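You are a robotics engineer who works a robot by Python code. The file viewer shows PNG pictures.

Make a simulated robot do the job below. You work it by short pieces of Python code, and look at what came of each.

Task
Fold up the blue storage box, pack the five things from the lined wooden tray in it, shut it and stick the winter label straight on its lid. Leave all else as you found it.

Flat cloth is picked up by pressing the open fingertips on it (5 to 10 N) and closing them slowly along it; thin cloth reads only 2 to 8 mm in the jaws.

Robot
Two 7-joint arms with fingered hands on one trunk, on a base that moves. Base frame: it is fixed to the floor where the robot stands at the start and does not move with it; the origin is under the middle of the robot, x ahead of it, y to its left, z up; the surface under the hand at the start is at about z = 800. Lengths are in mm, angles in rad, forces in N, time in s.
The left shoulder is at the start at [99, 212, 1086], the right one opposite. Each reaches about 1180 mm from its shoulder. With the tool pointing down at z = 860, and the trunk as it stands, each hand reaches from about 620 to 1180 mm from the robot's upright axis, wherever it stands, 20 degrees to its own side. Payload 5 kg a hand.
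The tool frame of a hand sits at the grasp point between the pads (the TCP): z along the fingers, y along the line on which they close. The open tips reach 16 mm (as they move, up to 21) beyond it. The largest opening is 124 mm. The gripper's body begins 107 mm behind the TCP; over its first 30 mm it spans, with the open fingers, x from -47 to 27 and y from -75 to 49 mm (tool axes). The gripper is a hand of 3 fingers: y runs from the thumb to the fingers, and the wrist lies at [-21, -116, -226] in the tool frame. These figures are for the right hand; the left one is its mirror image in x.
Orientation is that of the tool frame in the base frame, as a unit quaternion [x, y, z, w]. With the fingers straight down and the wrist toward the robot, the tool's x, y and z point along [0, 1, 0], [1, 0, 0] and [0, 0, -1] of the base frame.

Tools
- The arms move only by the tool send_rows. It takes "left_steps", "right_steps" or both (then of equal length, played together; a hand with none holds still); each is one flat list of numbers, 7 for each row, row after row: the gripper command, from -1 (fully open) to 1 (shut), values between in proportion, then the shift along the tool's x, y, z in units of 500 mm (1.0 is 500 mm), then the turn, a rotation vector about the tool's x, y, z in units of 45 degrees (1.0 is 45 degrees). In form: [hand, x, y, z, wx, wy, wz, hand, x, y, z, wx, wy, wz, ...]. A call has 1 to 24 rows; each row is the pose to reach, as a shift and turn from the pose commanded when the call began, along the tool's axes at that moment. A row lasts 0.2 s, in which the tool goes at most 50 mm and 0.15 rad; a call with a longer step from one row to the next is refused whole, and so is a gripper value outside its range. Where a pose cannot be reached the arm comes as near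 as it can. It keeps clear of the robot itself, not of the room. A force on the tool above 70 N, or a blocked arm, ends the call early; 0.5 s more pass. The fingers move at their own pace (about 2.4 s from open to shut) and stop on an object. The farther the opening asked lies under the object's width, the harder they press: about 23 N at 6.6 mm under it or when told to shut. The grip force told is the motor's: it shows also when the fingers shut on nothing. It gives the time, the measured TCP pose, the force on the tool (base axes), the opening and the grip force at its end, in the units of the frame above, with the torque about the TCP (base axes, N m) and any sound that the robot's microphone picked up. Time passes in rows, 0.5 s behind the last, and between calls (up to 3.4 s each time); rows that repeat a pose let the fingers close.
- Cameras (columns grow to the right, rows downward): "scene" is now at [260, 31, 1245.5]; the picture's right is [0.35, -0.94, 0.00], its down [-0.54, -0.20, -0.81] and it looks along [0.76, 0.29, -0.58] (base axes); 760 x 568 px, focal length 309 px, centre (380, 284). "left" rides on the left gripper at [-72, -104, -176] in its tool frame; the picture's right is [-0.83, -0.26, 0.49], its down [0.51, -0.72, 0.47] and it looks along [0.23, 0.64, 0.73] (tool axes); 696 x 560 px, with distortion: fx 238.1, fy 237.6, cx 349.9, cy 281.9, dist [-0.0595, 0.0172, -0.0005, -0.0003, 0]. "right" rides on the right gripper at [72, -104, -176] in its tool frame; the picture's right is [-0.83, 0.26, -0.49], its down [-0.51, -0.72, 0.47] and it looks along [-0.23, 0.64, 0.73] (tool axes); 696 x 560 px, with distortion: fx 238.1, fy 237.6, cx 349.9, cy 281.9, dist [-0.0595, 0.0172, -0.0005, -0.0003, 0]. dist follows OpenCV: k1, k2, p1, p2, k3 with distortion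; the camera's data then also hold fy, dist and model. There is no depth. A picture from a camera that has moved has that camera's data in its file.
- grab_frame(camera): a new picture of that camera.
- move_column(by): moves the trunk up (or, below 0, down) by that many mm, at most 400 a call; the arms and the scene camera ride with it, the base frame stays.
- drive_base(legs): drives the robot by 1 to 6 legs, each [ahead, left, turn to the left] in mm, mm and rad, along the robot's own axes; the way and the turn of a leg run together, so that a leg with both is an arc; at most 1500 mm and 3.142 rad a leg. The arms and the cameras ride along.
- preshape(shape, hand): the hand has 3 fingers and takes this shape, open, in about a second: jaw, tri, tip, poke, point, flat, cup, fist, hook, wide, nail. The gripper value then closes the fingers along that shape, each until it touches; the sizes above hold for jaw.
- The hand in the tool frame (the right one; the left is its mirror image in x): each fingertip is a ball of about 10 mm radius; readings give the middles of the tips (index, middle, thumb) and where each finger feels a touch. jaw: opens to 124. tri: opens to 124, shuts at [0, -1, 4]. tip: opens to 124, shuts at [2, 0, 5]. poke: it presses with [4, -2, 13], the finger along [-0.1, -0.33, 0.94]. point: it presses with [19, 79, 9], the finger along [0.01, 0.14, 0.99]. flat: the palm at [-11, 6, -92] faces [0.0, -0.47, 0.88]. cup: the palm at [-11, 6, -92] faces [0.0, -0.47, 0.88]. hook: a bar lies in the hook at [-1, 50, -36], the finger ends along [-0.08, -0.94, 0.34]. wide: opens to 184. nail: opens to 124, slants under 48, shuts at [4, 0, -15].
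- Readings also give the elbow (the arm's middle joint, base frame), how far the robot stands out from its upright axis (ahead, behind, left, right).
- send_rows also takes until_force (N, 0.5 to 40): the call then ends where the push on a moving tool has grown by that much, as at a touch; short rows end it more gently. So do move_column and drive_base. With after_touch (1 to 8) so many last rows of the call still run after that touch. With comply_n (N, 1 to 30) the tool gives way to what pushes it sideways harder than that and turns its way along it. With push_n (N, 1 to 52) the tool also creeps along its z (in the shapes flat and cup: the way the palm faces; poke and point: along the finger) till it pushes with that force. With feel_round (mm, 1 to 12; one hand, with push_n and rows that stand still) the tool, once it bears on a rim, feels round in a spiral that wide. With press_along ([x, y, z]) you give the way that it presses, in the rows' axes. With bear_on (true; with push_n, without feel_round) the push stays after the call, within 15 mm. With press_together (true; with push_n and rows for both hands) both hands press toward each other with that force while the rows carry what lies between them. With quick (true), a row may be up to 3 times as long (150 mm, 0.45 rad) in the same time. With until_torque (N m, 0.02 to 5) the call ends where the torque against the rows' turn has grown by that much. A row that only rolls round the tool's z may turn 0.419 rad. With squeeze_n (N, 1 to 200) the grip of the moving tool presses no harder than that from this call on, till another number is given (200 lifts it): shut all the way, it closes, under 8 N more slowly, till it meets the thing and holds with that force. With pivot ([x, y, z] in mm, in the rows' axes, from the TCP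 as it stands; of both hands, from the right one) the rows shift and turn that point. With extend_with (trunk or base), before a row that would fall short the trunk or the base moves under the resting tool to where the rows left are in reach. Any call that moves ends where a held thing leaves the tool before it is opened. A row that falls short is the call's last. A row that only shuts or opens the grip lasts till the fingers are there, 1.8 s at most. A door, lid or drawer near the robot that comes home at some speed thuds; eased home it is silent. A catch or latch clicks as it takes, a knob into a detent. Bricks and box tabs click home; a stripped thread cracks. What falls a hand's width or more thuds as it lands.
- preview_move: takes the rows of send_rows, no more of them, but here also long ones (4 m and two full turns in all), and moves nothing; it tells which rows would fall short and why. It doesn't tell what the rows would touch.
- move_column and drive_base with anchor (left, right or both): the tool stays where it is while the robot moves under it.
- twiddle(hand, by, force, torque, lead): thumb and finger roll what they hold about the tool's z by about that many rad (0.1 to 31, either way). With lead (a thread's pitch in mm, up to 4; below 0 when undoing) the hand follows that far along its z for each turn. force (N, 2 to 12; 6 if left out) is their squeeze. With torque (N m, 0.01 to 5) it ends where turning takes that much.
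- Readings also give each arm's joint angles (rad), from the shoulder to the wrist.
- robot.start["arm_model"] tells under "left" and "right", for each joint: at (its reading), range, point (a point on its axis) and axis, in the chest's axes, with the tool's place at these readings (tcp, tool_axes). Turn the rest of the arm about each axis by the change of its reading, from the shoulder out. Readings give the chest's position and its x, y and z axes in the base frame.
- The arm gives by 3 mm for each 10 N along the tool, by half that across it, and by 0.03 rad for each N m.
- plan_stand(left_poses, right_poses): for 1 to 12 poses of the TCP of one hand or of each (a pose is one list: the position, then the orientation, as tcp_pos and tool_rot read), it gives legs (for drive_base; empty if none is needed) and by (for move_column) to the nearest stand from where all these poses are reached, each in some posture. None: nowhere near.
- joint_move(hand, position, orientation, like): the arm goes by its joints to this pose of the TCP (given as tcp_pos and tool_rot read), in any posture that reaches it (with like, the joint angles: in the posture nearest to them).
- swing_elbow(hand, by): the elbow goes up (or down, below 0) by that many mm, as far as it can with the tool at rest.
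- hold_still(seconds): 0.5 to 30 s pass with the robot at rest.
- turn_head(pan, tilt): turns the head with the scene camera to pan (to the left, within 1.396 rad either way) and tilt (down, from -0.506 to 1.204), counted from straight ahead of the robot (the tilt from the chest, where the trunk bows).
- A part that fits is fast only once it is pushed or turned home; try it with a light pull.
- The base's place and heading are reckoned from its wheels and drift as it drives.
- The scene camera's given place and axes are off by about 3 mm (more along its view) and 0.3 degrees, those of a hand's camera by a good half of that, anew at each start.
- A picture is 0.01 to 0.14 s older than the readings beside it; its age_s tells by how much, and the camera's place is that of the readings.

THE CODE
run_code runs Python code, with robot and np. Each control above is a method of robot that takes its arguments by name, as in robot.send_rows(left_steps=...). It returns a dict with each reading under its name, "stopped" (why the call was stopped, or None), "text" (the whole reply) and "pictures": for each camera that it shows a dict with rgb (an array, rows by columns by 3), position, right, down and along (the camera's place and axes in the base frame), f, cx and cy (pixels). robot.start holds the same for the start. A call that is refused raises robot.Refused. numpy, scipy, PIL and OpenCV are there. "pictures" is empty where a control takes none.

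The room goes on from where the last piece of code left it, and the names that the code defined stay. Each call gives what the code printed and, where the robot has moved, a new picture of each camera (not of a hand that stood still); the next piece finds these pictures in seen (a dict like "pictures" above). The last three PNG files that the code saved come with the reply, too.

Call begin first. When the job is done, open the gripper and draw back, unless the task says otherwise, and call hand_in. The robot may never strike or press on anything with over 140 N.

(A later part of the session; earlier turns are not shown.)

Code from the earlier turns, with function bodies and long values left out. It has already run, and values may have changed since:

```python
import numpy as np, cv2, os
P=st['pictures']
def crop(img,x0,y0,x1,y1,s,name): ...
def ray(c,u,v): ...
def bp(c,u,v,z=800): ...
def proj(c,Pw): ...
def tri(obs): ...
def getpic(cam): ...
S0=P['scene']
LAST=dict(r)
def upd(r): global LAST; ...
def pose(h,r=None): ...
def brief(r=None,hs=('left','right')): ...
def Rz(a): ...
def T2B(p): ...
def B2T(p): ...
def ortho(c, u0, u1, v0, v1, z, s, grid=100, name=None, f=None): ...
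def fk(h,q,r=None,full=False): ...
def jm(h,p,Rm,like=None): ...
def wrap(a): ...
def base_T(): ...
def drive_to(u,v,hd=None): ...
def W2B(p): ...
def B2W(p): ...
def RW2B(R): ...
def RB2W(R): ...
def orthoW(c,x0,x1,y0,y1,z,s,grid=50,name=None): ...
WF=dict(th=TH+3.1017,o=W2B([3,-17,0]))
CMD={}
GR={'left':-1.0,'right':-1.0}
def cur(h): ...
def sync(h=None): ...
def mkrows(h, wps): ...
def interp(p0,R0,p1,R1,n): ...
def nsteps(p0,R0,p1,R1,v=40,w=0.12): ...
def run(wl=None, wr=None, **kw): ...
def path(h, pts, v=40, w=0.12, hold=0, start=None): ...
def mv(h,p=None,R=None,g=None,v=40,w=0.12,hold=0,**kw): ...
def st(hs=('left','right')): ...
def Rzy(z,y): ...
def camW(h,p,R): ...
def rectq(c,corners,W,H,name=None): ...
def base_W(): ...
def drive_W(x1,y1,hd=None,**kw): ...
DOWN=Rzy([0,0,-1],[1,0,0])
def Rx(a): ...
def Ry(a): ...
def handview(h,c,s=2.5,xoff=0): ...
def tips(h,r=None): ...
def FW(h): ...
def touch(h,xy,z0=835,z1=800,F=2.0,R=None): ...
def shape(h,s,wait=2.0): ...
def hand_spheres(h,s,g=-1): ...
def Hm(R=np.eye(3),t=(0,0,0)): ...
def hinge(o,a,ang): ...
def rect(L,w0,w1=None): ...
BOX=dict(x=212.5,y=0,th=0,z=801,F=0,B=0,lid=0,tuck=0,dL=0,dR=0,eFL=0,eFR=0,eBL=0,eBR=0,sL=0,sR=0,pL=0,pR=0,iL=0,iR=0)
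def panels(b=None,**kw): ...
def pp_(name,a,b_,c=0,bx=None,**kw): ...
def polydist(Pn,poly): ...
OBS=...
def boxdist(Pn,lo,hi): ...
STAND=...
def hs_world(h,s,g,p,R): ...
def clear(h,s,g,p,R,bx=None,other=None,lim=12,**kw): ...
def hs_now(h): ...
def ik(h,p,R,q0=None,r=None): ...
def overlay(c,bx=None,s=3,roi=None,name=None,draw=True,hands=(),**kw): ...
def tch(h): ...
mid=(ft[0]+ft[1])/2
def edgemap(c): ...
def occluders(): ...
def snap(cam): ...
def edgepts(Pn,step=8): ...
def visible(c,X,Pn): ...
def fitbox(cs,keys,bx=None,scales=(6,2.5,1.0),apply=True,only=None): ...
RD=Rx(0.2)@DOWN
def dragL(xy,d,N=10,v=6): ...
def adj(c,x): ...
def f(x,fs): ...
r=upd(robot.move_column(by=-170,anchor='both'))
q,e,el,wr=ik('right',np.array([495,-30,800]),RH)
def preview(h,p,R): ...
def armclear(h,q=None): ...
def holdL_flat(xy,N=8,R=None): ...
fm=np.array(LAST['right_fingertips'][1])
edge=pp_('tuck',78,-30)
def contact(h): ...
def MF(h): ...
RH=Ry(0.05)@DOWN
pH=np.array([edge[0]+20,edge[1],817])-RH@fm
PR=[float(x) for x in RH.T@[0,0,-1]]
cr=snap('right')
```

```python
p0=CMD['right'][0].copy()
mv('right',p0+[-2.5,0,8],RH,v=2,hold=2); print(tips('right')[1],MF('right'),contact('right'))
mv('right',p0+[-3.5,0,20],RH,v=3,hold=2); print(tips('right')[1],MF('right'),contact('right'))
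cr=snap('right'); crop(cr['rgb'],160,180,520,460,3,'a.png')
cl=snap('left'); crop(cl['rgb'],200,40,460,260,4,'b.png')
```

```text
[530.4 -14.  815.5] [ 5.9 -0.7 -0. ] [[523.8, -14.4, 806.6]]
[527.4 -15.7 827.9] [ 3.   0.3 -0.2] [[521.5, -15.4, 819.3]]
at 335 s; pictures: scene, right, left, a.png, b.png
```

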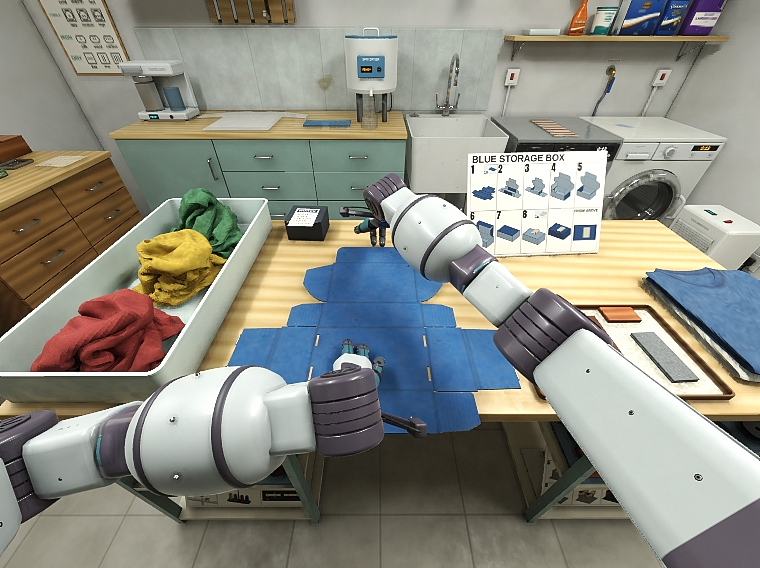

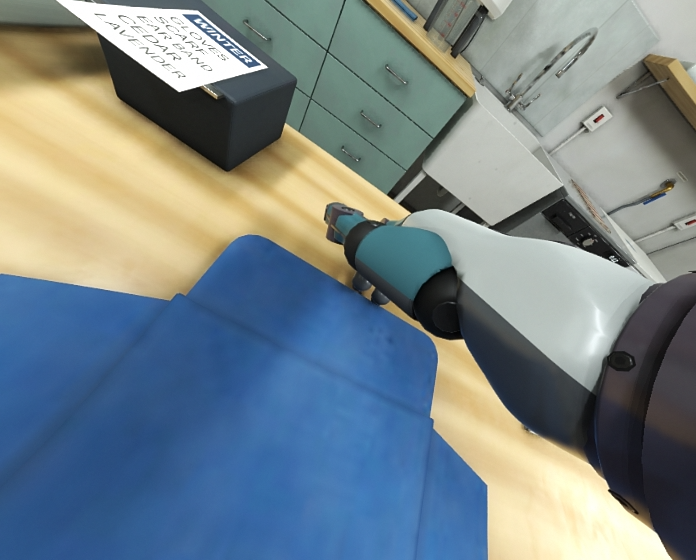

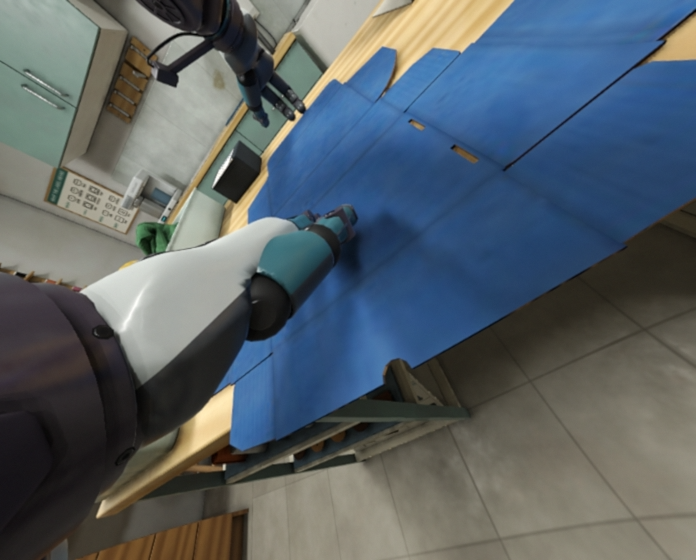

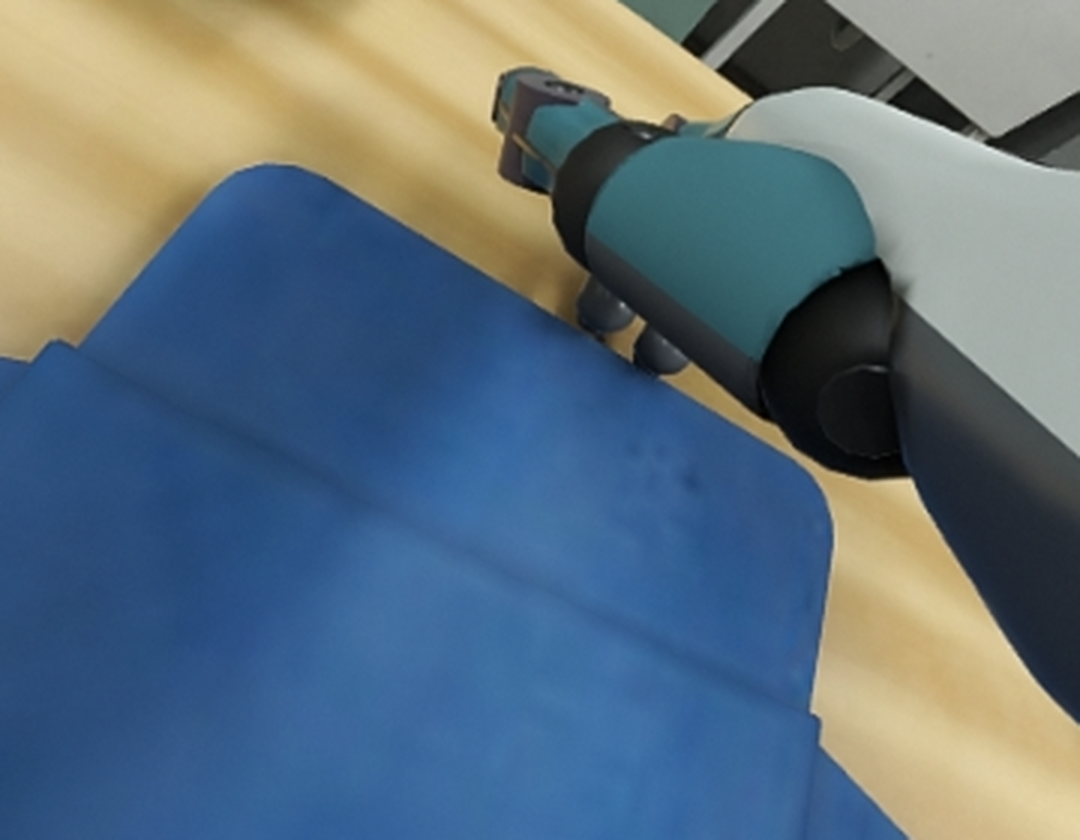

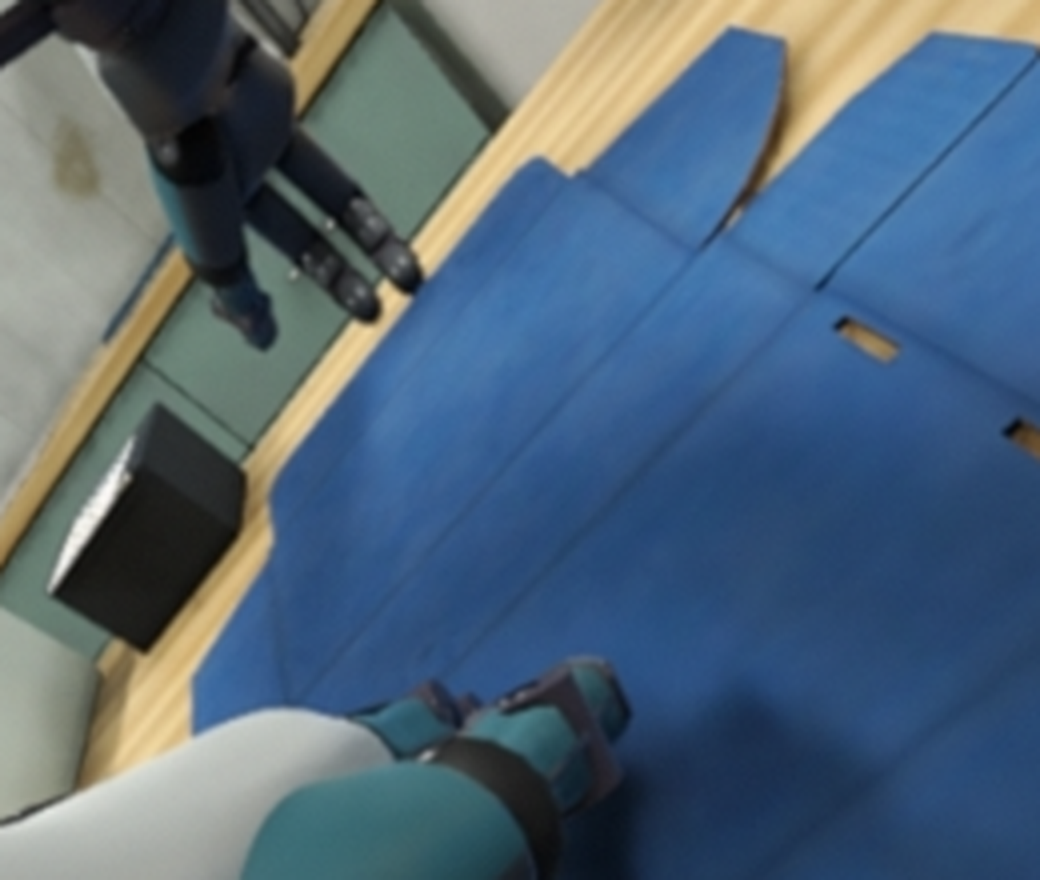

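```python
def look(keys,cams=('scene','right','left'),scales=(4,2,1),names=None,s=None,only=None):
    cs={k:snap(k) for k in cams}
    if keys: fitbox(list(cs.values()),keys,scales=scales,only=only)
    for i,k in enumerate(cams[:3]):
        overlay(cs[k],s=(s or {'scene':3}.get(k,1.6)),name='abc'[i]+'.png')
    return cs
BOX.update(x=115,B=1,lid=2,tuck=3)
cs=look(['x','y','th','B','lid','tuck'])
print(pp_('tuck',78,-30))
```

```text
{'x': 120.3, 'y': 14.5, 'th': -0.006, 'B': -0.8, 'lid': 3.2, 'tuck': 1.4} cost 0.44
[526.8 -18.  811.7]
at 335 s; pictures: a.png, b.png, c.png
```

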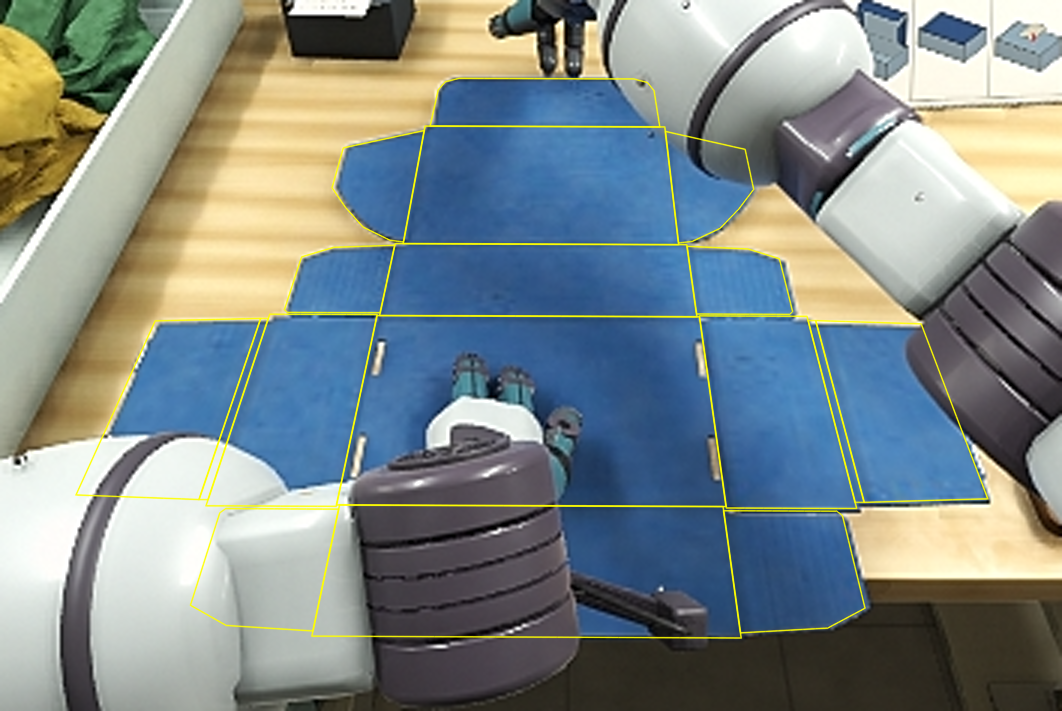

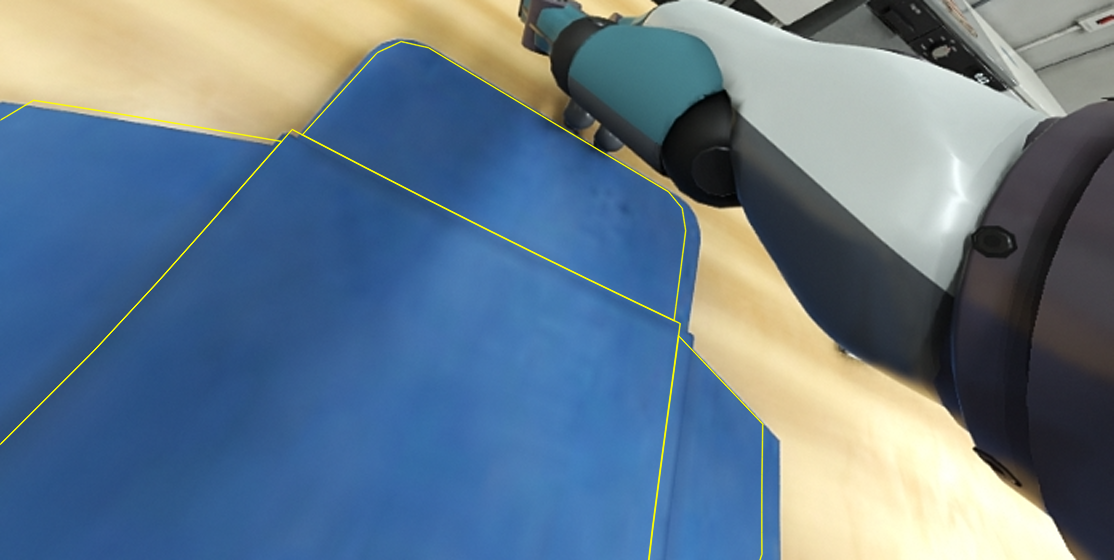

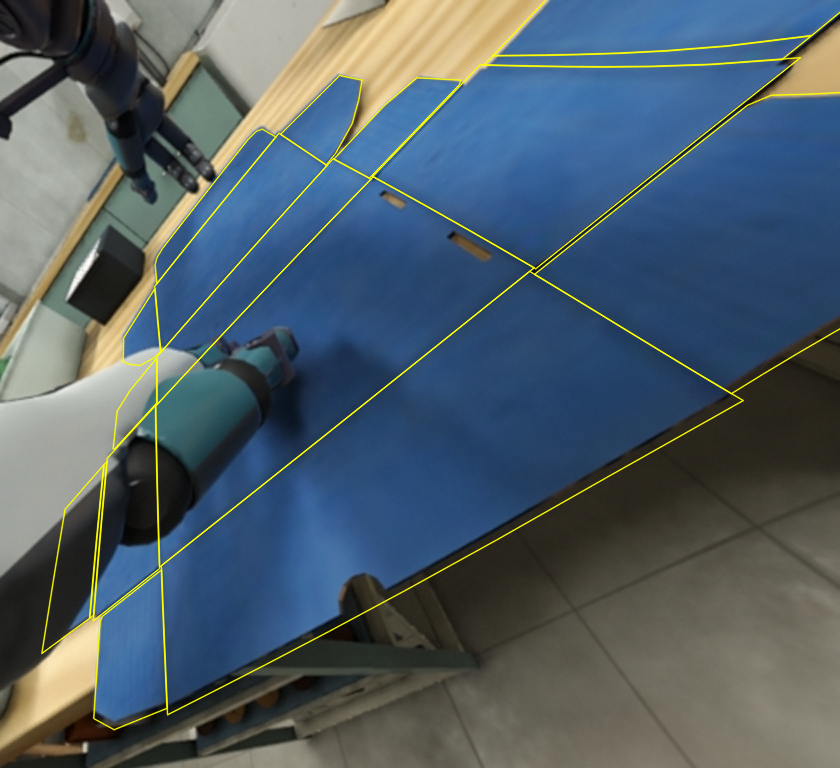

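```python
HB=np.array([203.,0,801])
def arcpush(a1,N=2.5,da=1.2,off=None):
    p,R=CMD['right']; cpt=p+R@np.array([-15,39.5,-3.]); d=cpt-HB; rad=np.hypot(d[0],d[2]); a0=np.degrees(np.arctan2(d[2],d[0]))
    n=int(np.ceil((a1-a0)/da)); wp=[]
    for a in np.radians(np.linspace(a0,a1,n+1)[1:]):
        c=np.array([HB[0]+rad*np.cos(a),cpt[1],HB[2]+rad*np.sin(a)]); wp.append((p+c-cpt,R,GR['right']))
    am=np.radians((a0+a1)/2); pa=R.T@np.array([-np.cos(am),0,-np.sin(am)])
    run(wr=wp+[wp[-1]]*2,push_n=N,press_along=[float(x) for x in pa])
    p,R=CMD['right']; d=p+R@np.array([-15,39.5,-3.])-HB; F=MF('right'); a=np.arctan2(d[2],d[0])
    print('ang',round(np.degrees(a),1),'rad',round(np.hypot(d[0],d[2]),1),'Fr',round(F@[np.cos(a),0,np.sin(a)],2),'Ft',round(F@[-np.sin(a),0,np.cos(a)],2),contact('right'),'left',FW('left'))
    return np.hypot(d[0],d[2])
for a in (10,17,25):
    rad=arcpush(a)
    if rad<305: break
BOX.update(B=15,lid=10,tuck=5)
cs=look(['x','B','lid','tuck'],scales=(8,4,2,1))
```

```text
ang 9.7 rad 315.6 Fr -0.05 Ft 0.02 None left [-0.  -0.4  8.6]
ang 17.0 rad 310.4 Fr 0.04 Ft 0.07 None left [-0.2 -0.9  8.3]
ang 25.4 rad 305.4 Fr 0.05 Ft -0.26 None left [0.6 0.2 7.7]
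{'x': 120.3, 'B': -4.6, 'lid': 7.2, 'tuck': -9.0} cost 0.55
at 342 s; pictures: scene, right, left, a.png, b.png, c.png
```

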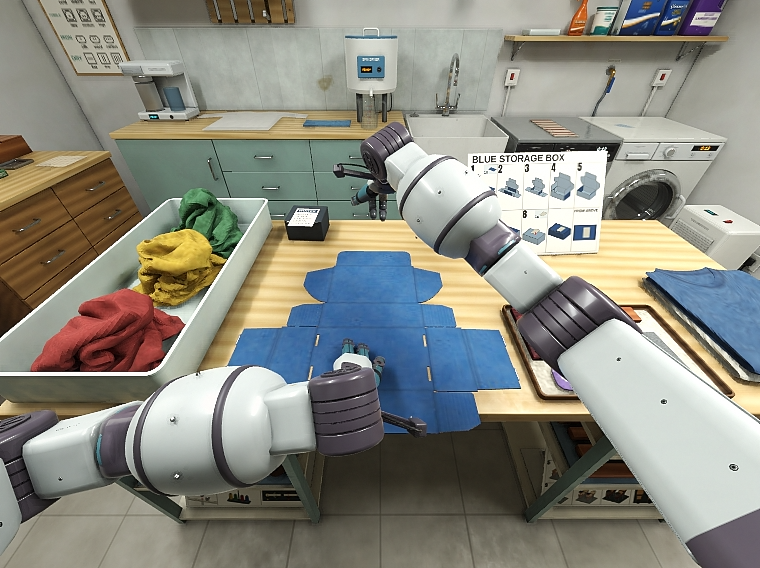

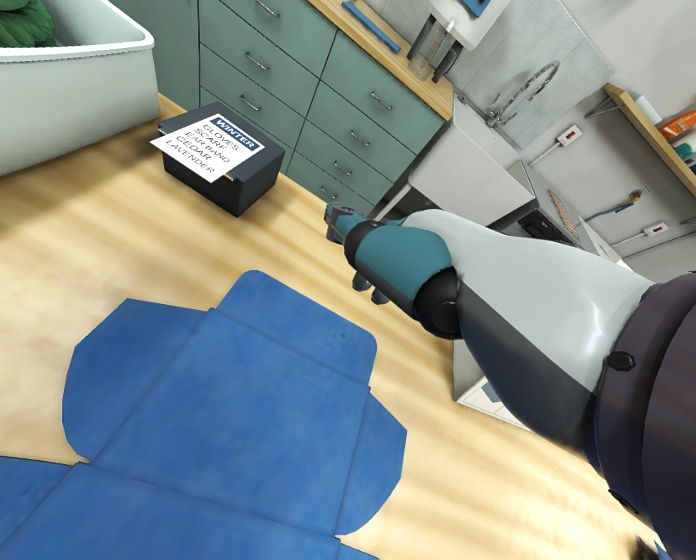

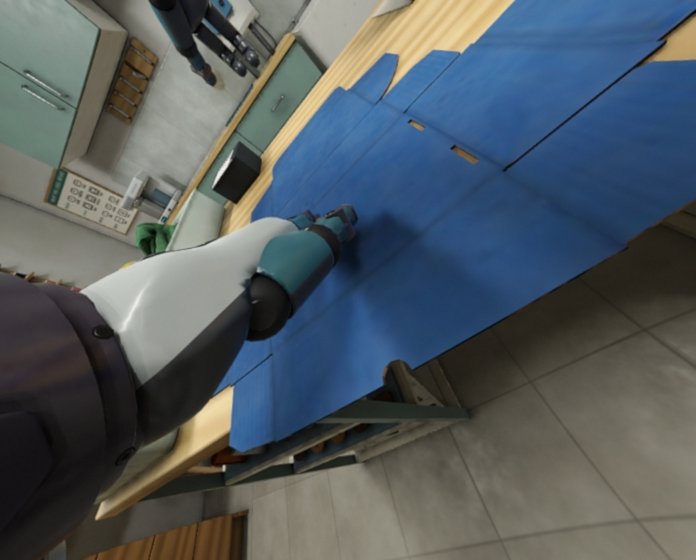

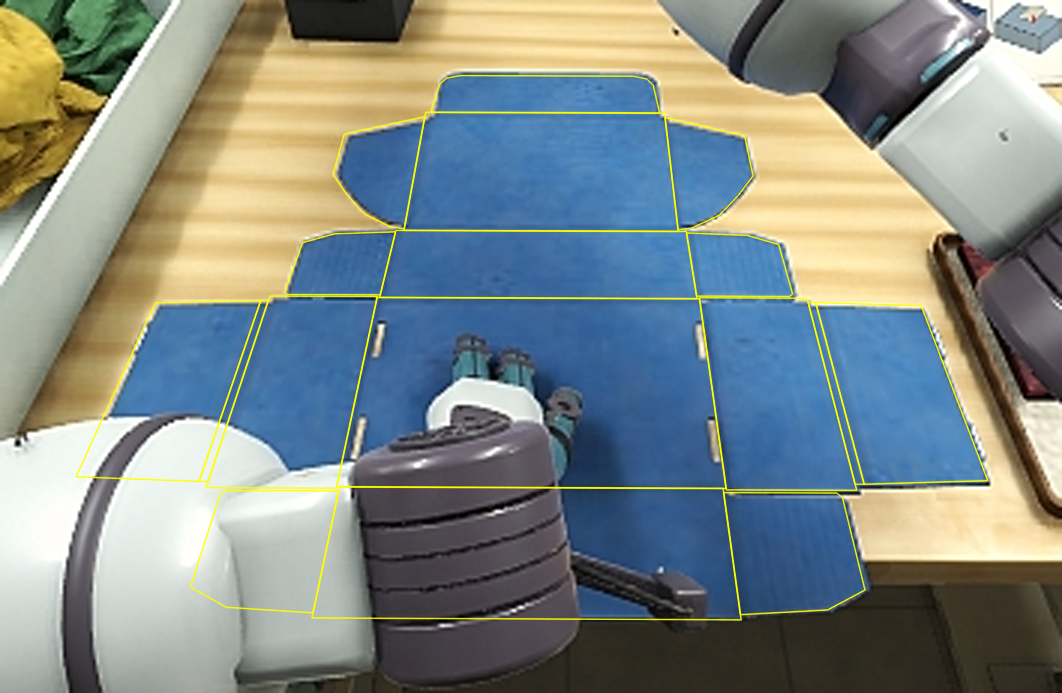

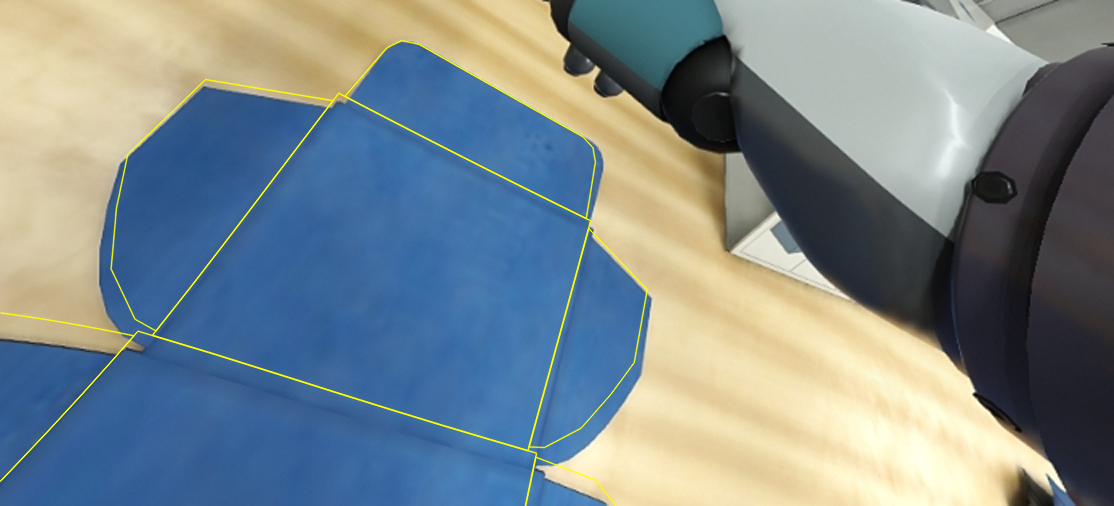

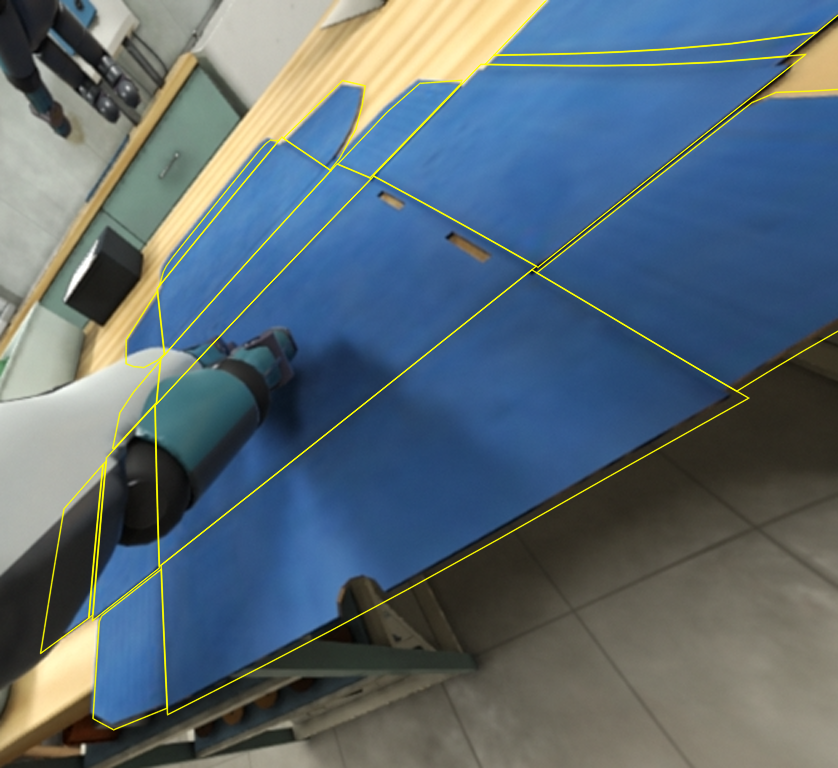

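```python
BOX.update(B=0,lid=0,tuck=0,x=114)
mv('left',CMD['left'][0]+[0,0,70])
mv('right',[350,-160,960],Ry(0.1)@DOWN)
cr=snap('right'); fitbox([cr],['x','y','th'],scales=(4,2,1))
cl=snap('left'); fitbox([cl],['x','y','th'],scales=(4,2,1),apply=False)
cs=snap('scene'); fitbox([cs],['x','y','th'],scales=(4,2,1),apply=False)
orthoW(cr,330,560,-220,240,802,3,20,'a.png'); overlay(cr,s=2,name='b.png')
print(pp_('tuck',0,0),pp_('tuck',78,0))
```

```text
{'x': 114.2, 'y': 14.9, 'th': -0.0078} cost 0.61
{'x': 118.4, 'y': 18.5, 'th': -0.013} cost 0.71
{'x': 118.8, 'y': 13.8, 'th': -0.0121} cost 0.18
[443.2  12.3 801. ] [521.2  11.7 801. ]
at 345 s; pictures: scene, right, left, a.png, b.png
```

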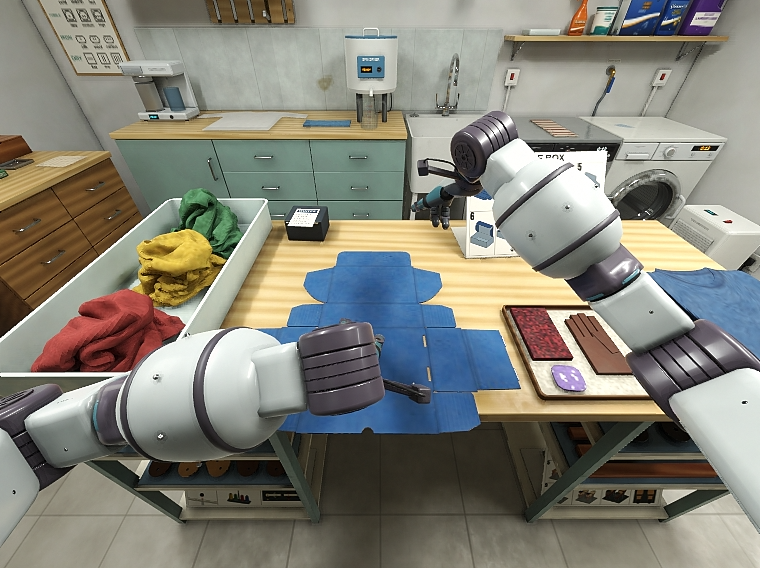

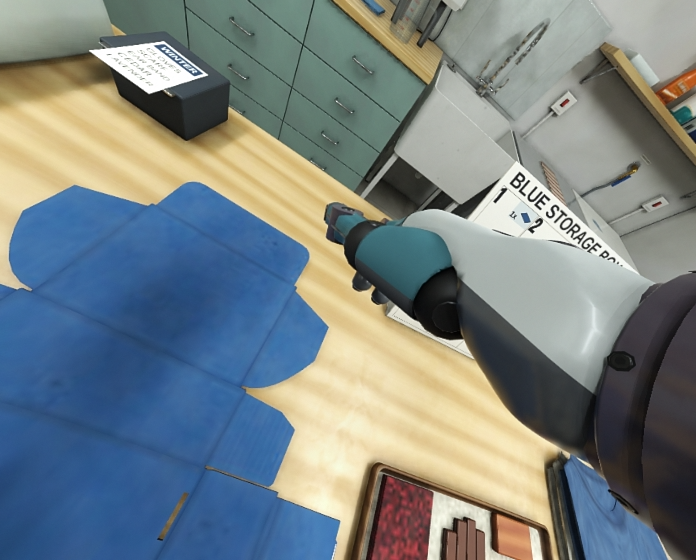

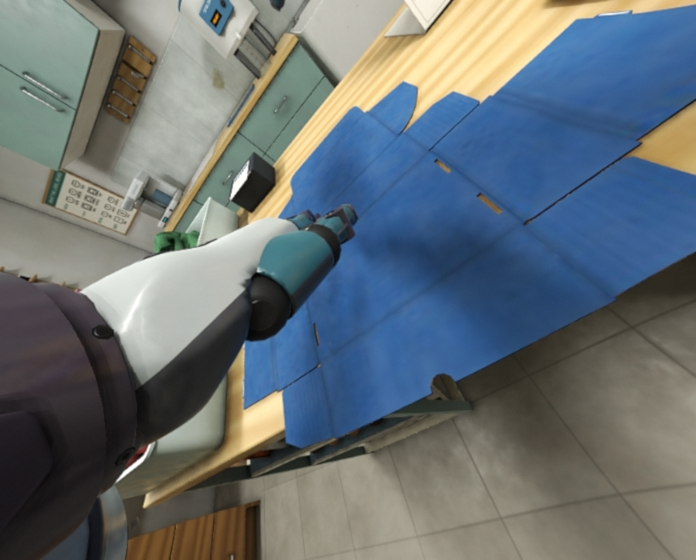

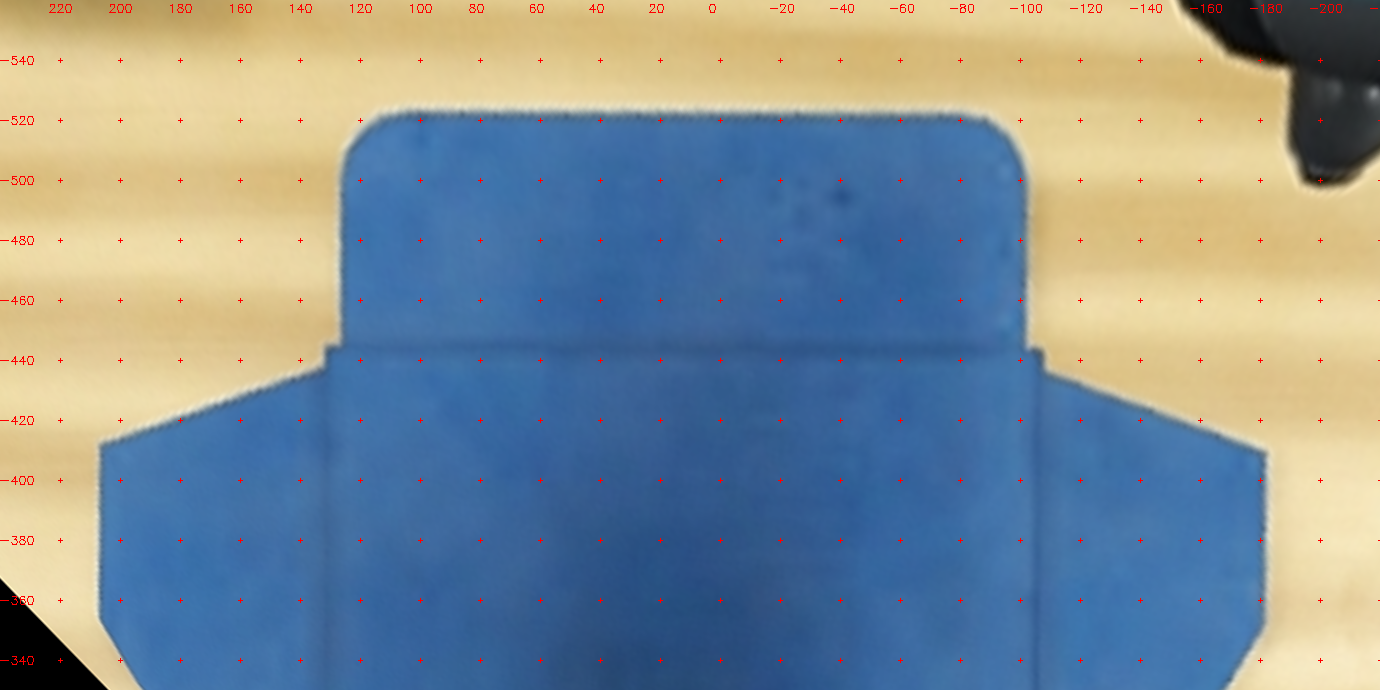

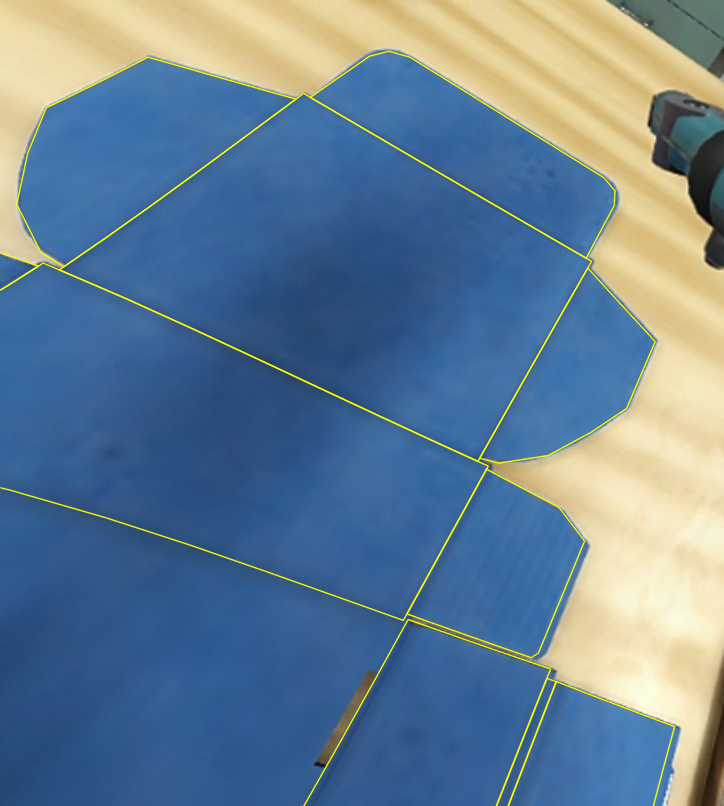

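```python
RD2=Rz(-0.9)@RD
pL=np.array([395,12,812])-RD2@mid
oth=hs_world('left','flat',-1,pL,RD2)
q,e,el,wr=ik('left',pL,RD2); print(e,el,wr,armclear('left',q))
NL=np.array([-15,39.5,-3.])
RH=Ry(0.05)@DOWN
for a in (0,30,60,90,110):
    c=np.array([443.5+78*np.cos(np.radians(a)),0,801+78*np.sin(np.radians(a))])
    print(a,clear('right','hook',-1,c-RH@NL,RH,other=oth,tuck=a,lim=15))
```

```text
0.018668373730090577 [-107.6  472.2  970.5] [ 231.1  189.3 1010.6] {'basket': -15}
0 {'tuck': (0.8, 'mid3'), 'table': (0.1, 'mid3')}
30 {'tuck': (0.8, 'mid3')}
60 {'tuck': (0.8, 'mid3')}
90 {'tuck': (0.8, 'mid3')}
110 {'tuck': (0.8, 'mid3')}
at 345 s; pictures: none, as the robot has not moved
```

```python
def triW(obs):
    p,e=tri(obs); return B2W(p),e
print(triW([(cs,267,200),(cl,208,198)]), triW([(cs,267,200),(P['left'],382,112)]) if 0 else '')
for z in (900,915,930,945): print(z,B2W(bp(cs,267,200,z)),B2W(bp(seen['scene'],155,372,z)),B2W(bp(S0,428,191,z)))
for yaw in (-0.3,-0.5,-0.7):
    Rr=Rz(yaw)@RD; pL=np.array([395,12,812])-Rr@mid
    oth=hs_world('left','flat',-1,pL,Rr)
    q,e,el,wr=ik('left',pL,Rr); print(yaw,round(e,1),el,wr,armclear('left',q))
    for a in (0,45,90):
        c=np.array([443.5+78*np.cos(np.radians(a)),0,801+78*np.sin(np.radians(a))])
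        print('  ',a,clear('right','hook',-1,c-RH@NL,RH,other=oth,tuck=a,lim=25))
```

```text
(array([672. , 368.6, 900.6]), [1.0, 1.1]) 
900 [677.6 367.7 900. ] [ 20.2 373.6 900. ] [ 15.7 389.7 900. ]
915 [645.6 355.3 915. ] [ 10.  360.9 915. ] [ 60.3 384.1 915. ]
930 [613.5 342.9 930. ] [ -0.2 348.3 930. ] [104.9 378.5 930. ]
945 [581.4 330.5 945. ] [-10.5 335.6 945. ] [149.6 372.9 945. ]
-0.3 0.0 [-81.1 435.8 970.8] [ 159.6   65.8 1010.6] {'basket': 1}
   0 {'tuck': (0.8, 'mid3'), 'table': (0.1, 'mid3')}
   45 {'tuck': (0.8, 'mid3')}
   90 {'tuck': (0.8, 'mid3')}
-0.5 0.0 [-94.2 462.1 979.3] [ 175.   111.5 1010.6] {'basket': -1}
   0 {'tuck': (0.8, 'mid3'), 'table': (0.1, 'mid3')}
   45 {'tuck': (0.8, 'mid3')}
   90 {'tuck': (0.8, 'mid3')}
-0.7 0.0 [-103.2  476.   982. ] [ 199.1  153.2 1010.6] {'basket': -5}
   0 {'tuck': (0.8, 'mid3'), 'table': (0.1, 'mid3')}
   45 {'tuck': (0.8, 'mid3')}
   90 {'tuck': (0.8, 'mid3')}
at 345 s; pictures: none, as the robot has not moved
```

```python
OBS['basket']=((12,366,799),(685,720,904))
mv('right',[420,-100,930],RH)
RD2=Rz(-0.4)@RD
holdL_flat((385,12),N=14,R=RD2)
fm=np.array(LAST['right_fingertips'][1])
pH=np.array([521.5+18,0,819])-RH@fm
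mv('right',pH+[0,0,60],RH); mv('right',pH,RH)
mv('right',pH-[0,0,14],RH,v=1.5,until_force=2)
mv('right',hold=4,push_n=2,press_along=PR); print(tips('right')[1],MF('right'),contact('right'))
for k in range(8):
    mv('right',CMD['right'][0]+[-3,0,0],RH,v=1.5,hold=2,push_n=2,press_along=PR); print(tips('right')[1],MF('right'),contact('right'))
    if MF('right')[0]>3: break
print(armclear('left'),armclear('right'))
```

```text
STOP: stopped in row 2 (left hand): the force on the tool changed by as much as was asked; the commanded pose now lies on the row's line, as far along as the tool got
left: p=[271.5  65.6 780.9] err=0.0/0.000 z=[0.09, 0.17, -0.98] y=[0.92, -0.39, 0.02] F=[-0.6  1.  10.8] w=118.7 gf=0.1 flat elb=[-92.8 455.6 969.1]
['left_touch: [[-17.3, 119.1, -24.2], [14.8, 131.6, -18.3], -]']
[[372.2  -0.8 808.9]
 [396.9  23.8 810.5]
 [310.5 -16.9 829.4]] {'basket': 21}
STOP: stopped in row 10 (right hand): the force on the tool changed by as much as was asked; the commanded pose now lies on the row's line, as far along as the tool got
[539.7   4.1 809.8] [ 0.2 -0.1  2. ] [[535.9, 2.5, 800.3]]
[536.7   1.8 809.2] [ 0.5 -0.   1.7] [[536.4, 1.4, 799.4]]
[533.9   1.8 808.5] [ 1.  -0.   2.2] [[532.8, 3.2, 800.4]]
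[530.7   3.9 809.8] [ 0.8 -0.3  2.2] [[526.4, 4.6, 800.5]]
[528.7   3.2 808.5] [3.1 0.2 1.9] [[522.2, 3.2, 802.6]]
{'basket': 20} {}
at 364 s; pictures: scene, right, left
```

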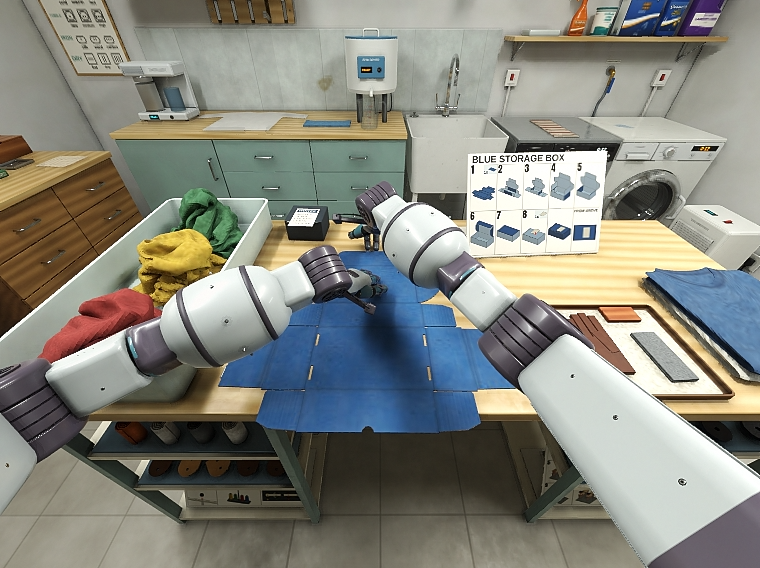

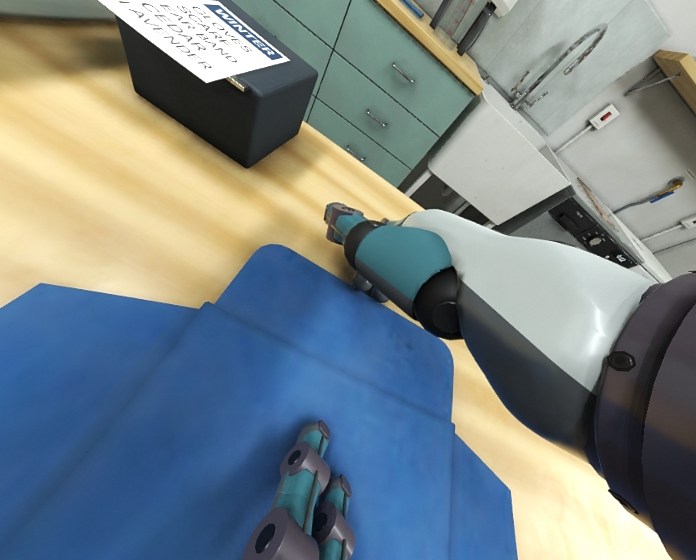

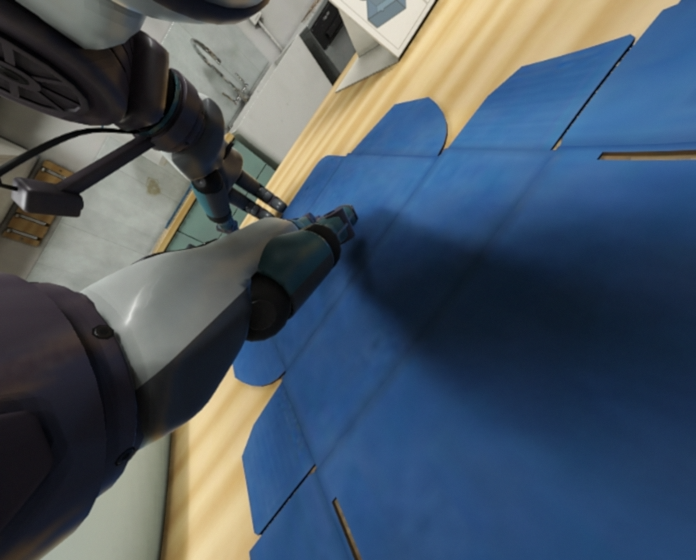

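```python
HB=np.array([443.5,0,801])
for a in (6,12,20,28,36,45):
    rad=arcpush(a,N=3.5,da=2)
    if not tch('right'): break
BOX.update(tuck=a)
cs=look(['tuck'],cams=('right','scene'),scales=(4,2,1),only=['tuck'])
```

```text
ang 4.6 rad 76.7 Fr 5.53 Ft -1.2 [[521.1, 2.0, 807.1]] left [-4.8  1.1 14.2]
ang 12.6 rad 77.5 Fr 0.04 Ft -0.29 None left [-3.7  2.1 13.6]
{'tuck': 1.1} cost 0.56
at 368 s; pictures: scene, right, a.png, b.png
```

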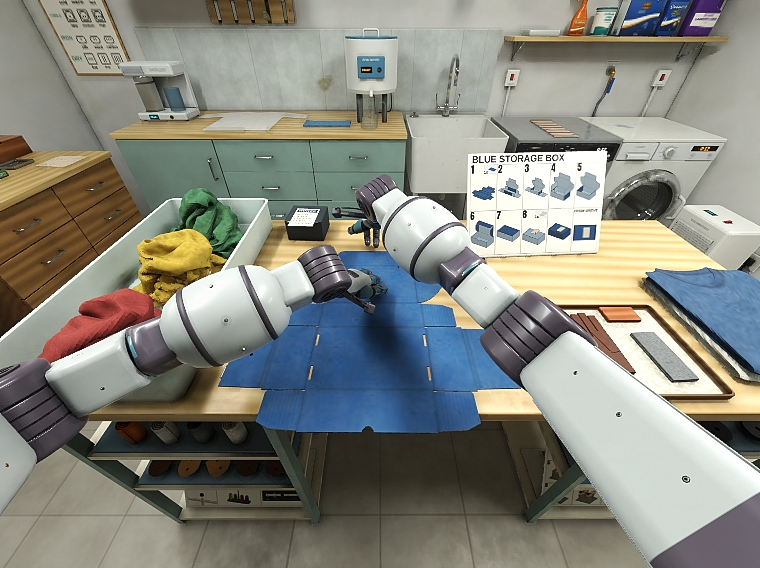

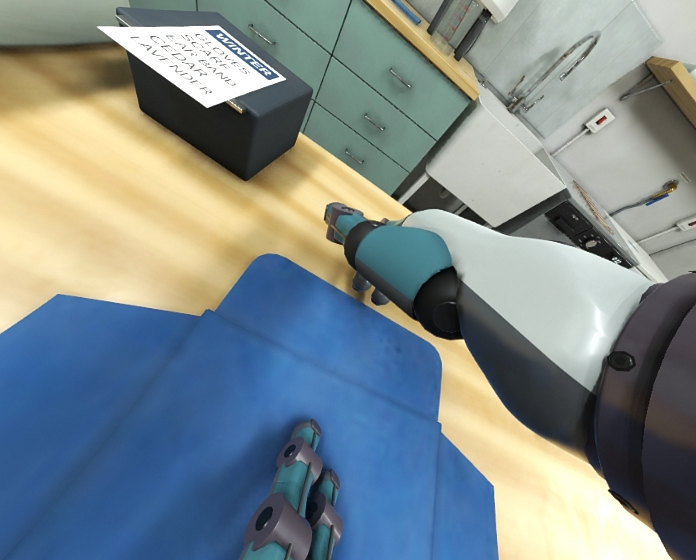

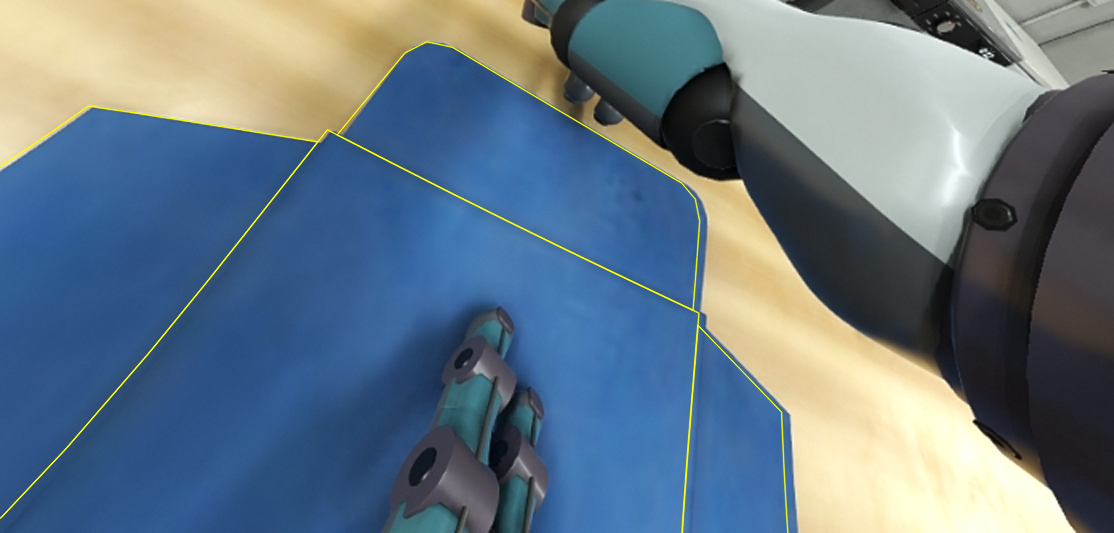

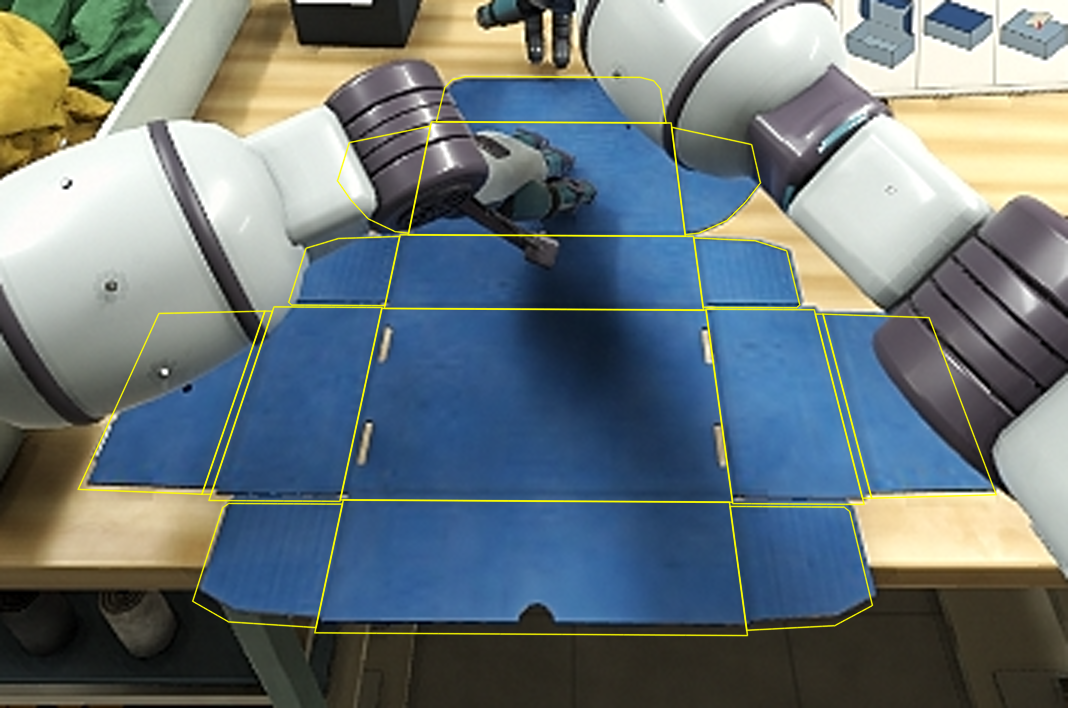

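```python
BOX.update(tuck=0)
mv('right',CMD['right'][0]+[0,0,60])
mv('left',CMD['left'][0]+[0,0,80])
run(wl=path('left',[([60,150,960],DOWN)]),wr=path('right',[([250,-150,960],DOWN)]))
r=upd(robot.move_column(by=170,anchor='both')); sync(); print(r['stopped'],B2W(r['chest position']),r['trunk travel left (down, up)'])
shape('right','poke')
cr=snap('right'); fitbox([cr],['x','y','th'],scales=(4,2,1))
def Rflat(yaw,pitch,roll=0,h='left'):
    # flat hand: fingers point along yaw, 'pitch' below the horizontal
    return Rz(yaw)@Ry(pitch)@Rx(roll)@Ry(-0.70)@DOWN
print(Rflat(0,0)@np.array([0,88,73])/np.hypot(88,73))
tipM=np.array([15.7,131,-24])
for yaw in (-0.3,-0.6):
  for pit in (0.1,0.3):
    R=Rflat(yaw,pit); p=np.array([-28,40,785])-R@tipM
    q,e,el,wr=ik('left',p,R); print(yaw,pit,np.round(q,2).tolist(),round(e,1),el,wr,clear('left','flat',-1,p,R)); preview('left',p,R)
```

```text
None [-529.8   -4.3 1372.2] [-554.0, 9.0]
{'x': 116.1, 'y': 15.6, 'th': -0.0086} cost 0.57
[1. 0. 0.]
-0.3 0.1 [0.66, 0.78, -1.8, 1.91, -1.03, -1.17, 1.96] 0.0 [-340.1  516.7 1043.8] [-329.6  139.2  812. ] {'F': (2.8, 'mid2'), 'table': (7.0, 'mid3')}
every row is in reach
left fingertips at the last pose, as now bent (base frame): [[1213.0, 619.0, 785.0], [1201.0, 588.0, 787.0], [1269.0, 656.0, 780.0]]
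-0.3 0.3 [0.57, 0.84, -1.62, 2.06, -0.75, -1.07, 1.69] 0.0 [-369.7  538.7 1051.6] [-318.4  135.8  874.5] {'F': (-2.5, 'mid2'), 'table': (7.1, 'mid3')}
every row is in reach
left fingertips at the last pose, as now bent (base frame): [[1213.0, 619.0, 788.0], [1201.0, 588.0, 787.0], [1269.0, 656.0, 794.0]]
-0.6 0.1 [0.77, 0.9, -1.87, 1.88, -1.24, -0.84, 2.13] 0.0 [-329.6  559.8 1097.8] [-286.8  223.9  812. ] {'F': (2.3, 'mid2'), 'table': (7.1, 'mid3')}
every row is in reach
left fingertips at the last pose, as now bent (base frame): [[1222.0, 614.0, 785.0], [1201.0, 587.0, 787.0], [1286.0, 633.0, 780.0]]
-0.6 0.3 [0.46, 0.97, -1.41, 2.03, -0.77, -0.59, 1.57] 0.0 [-411.5  582.4 1086.6] [-277.1  217.3  874.5] {'F': (-3.8, 'mid2'), 'table': (7.2, 'mid3')}
every row is in reach
left fingertips at the last pose, as now bent (base frame): [[1222.0, 614.0, 787.0], [1201.0, 587.0, 787.0], [1286.0, 633.0, 794.0]]
at 379 s; pictures: scene, right, left
```

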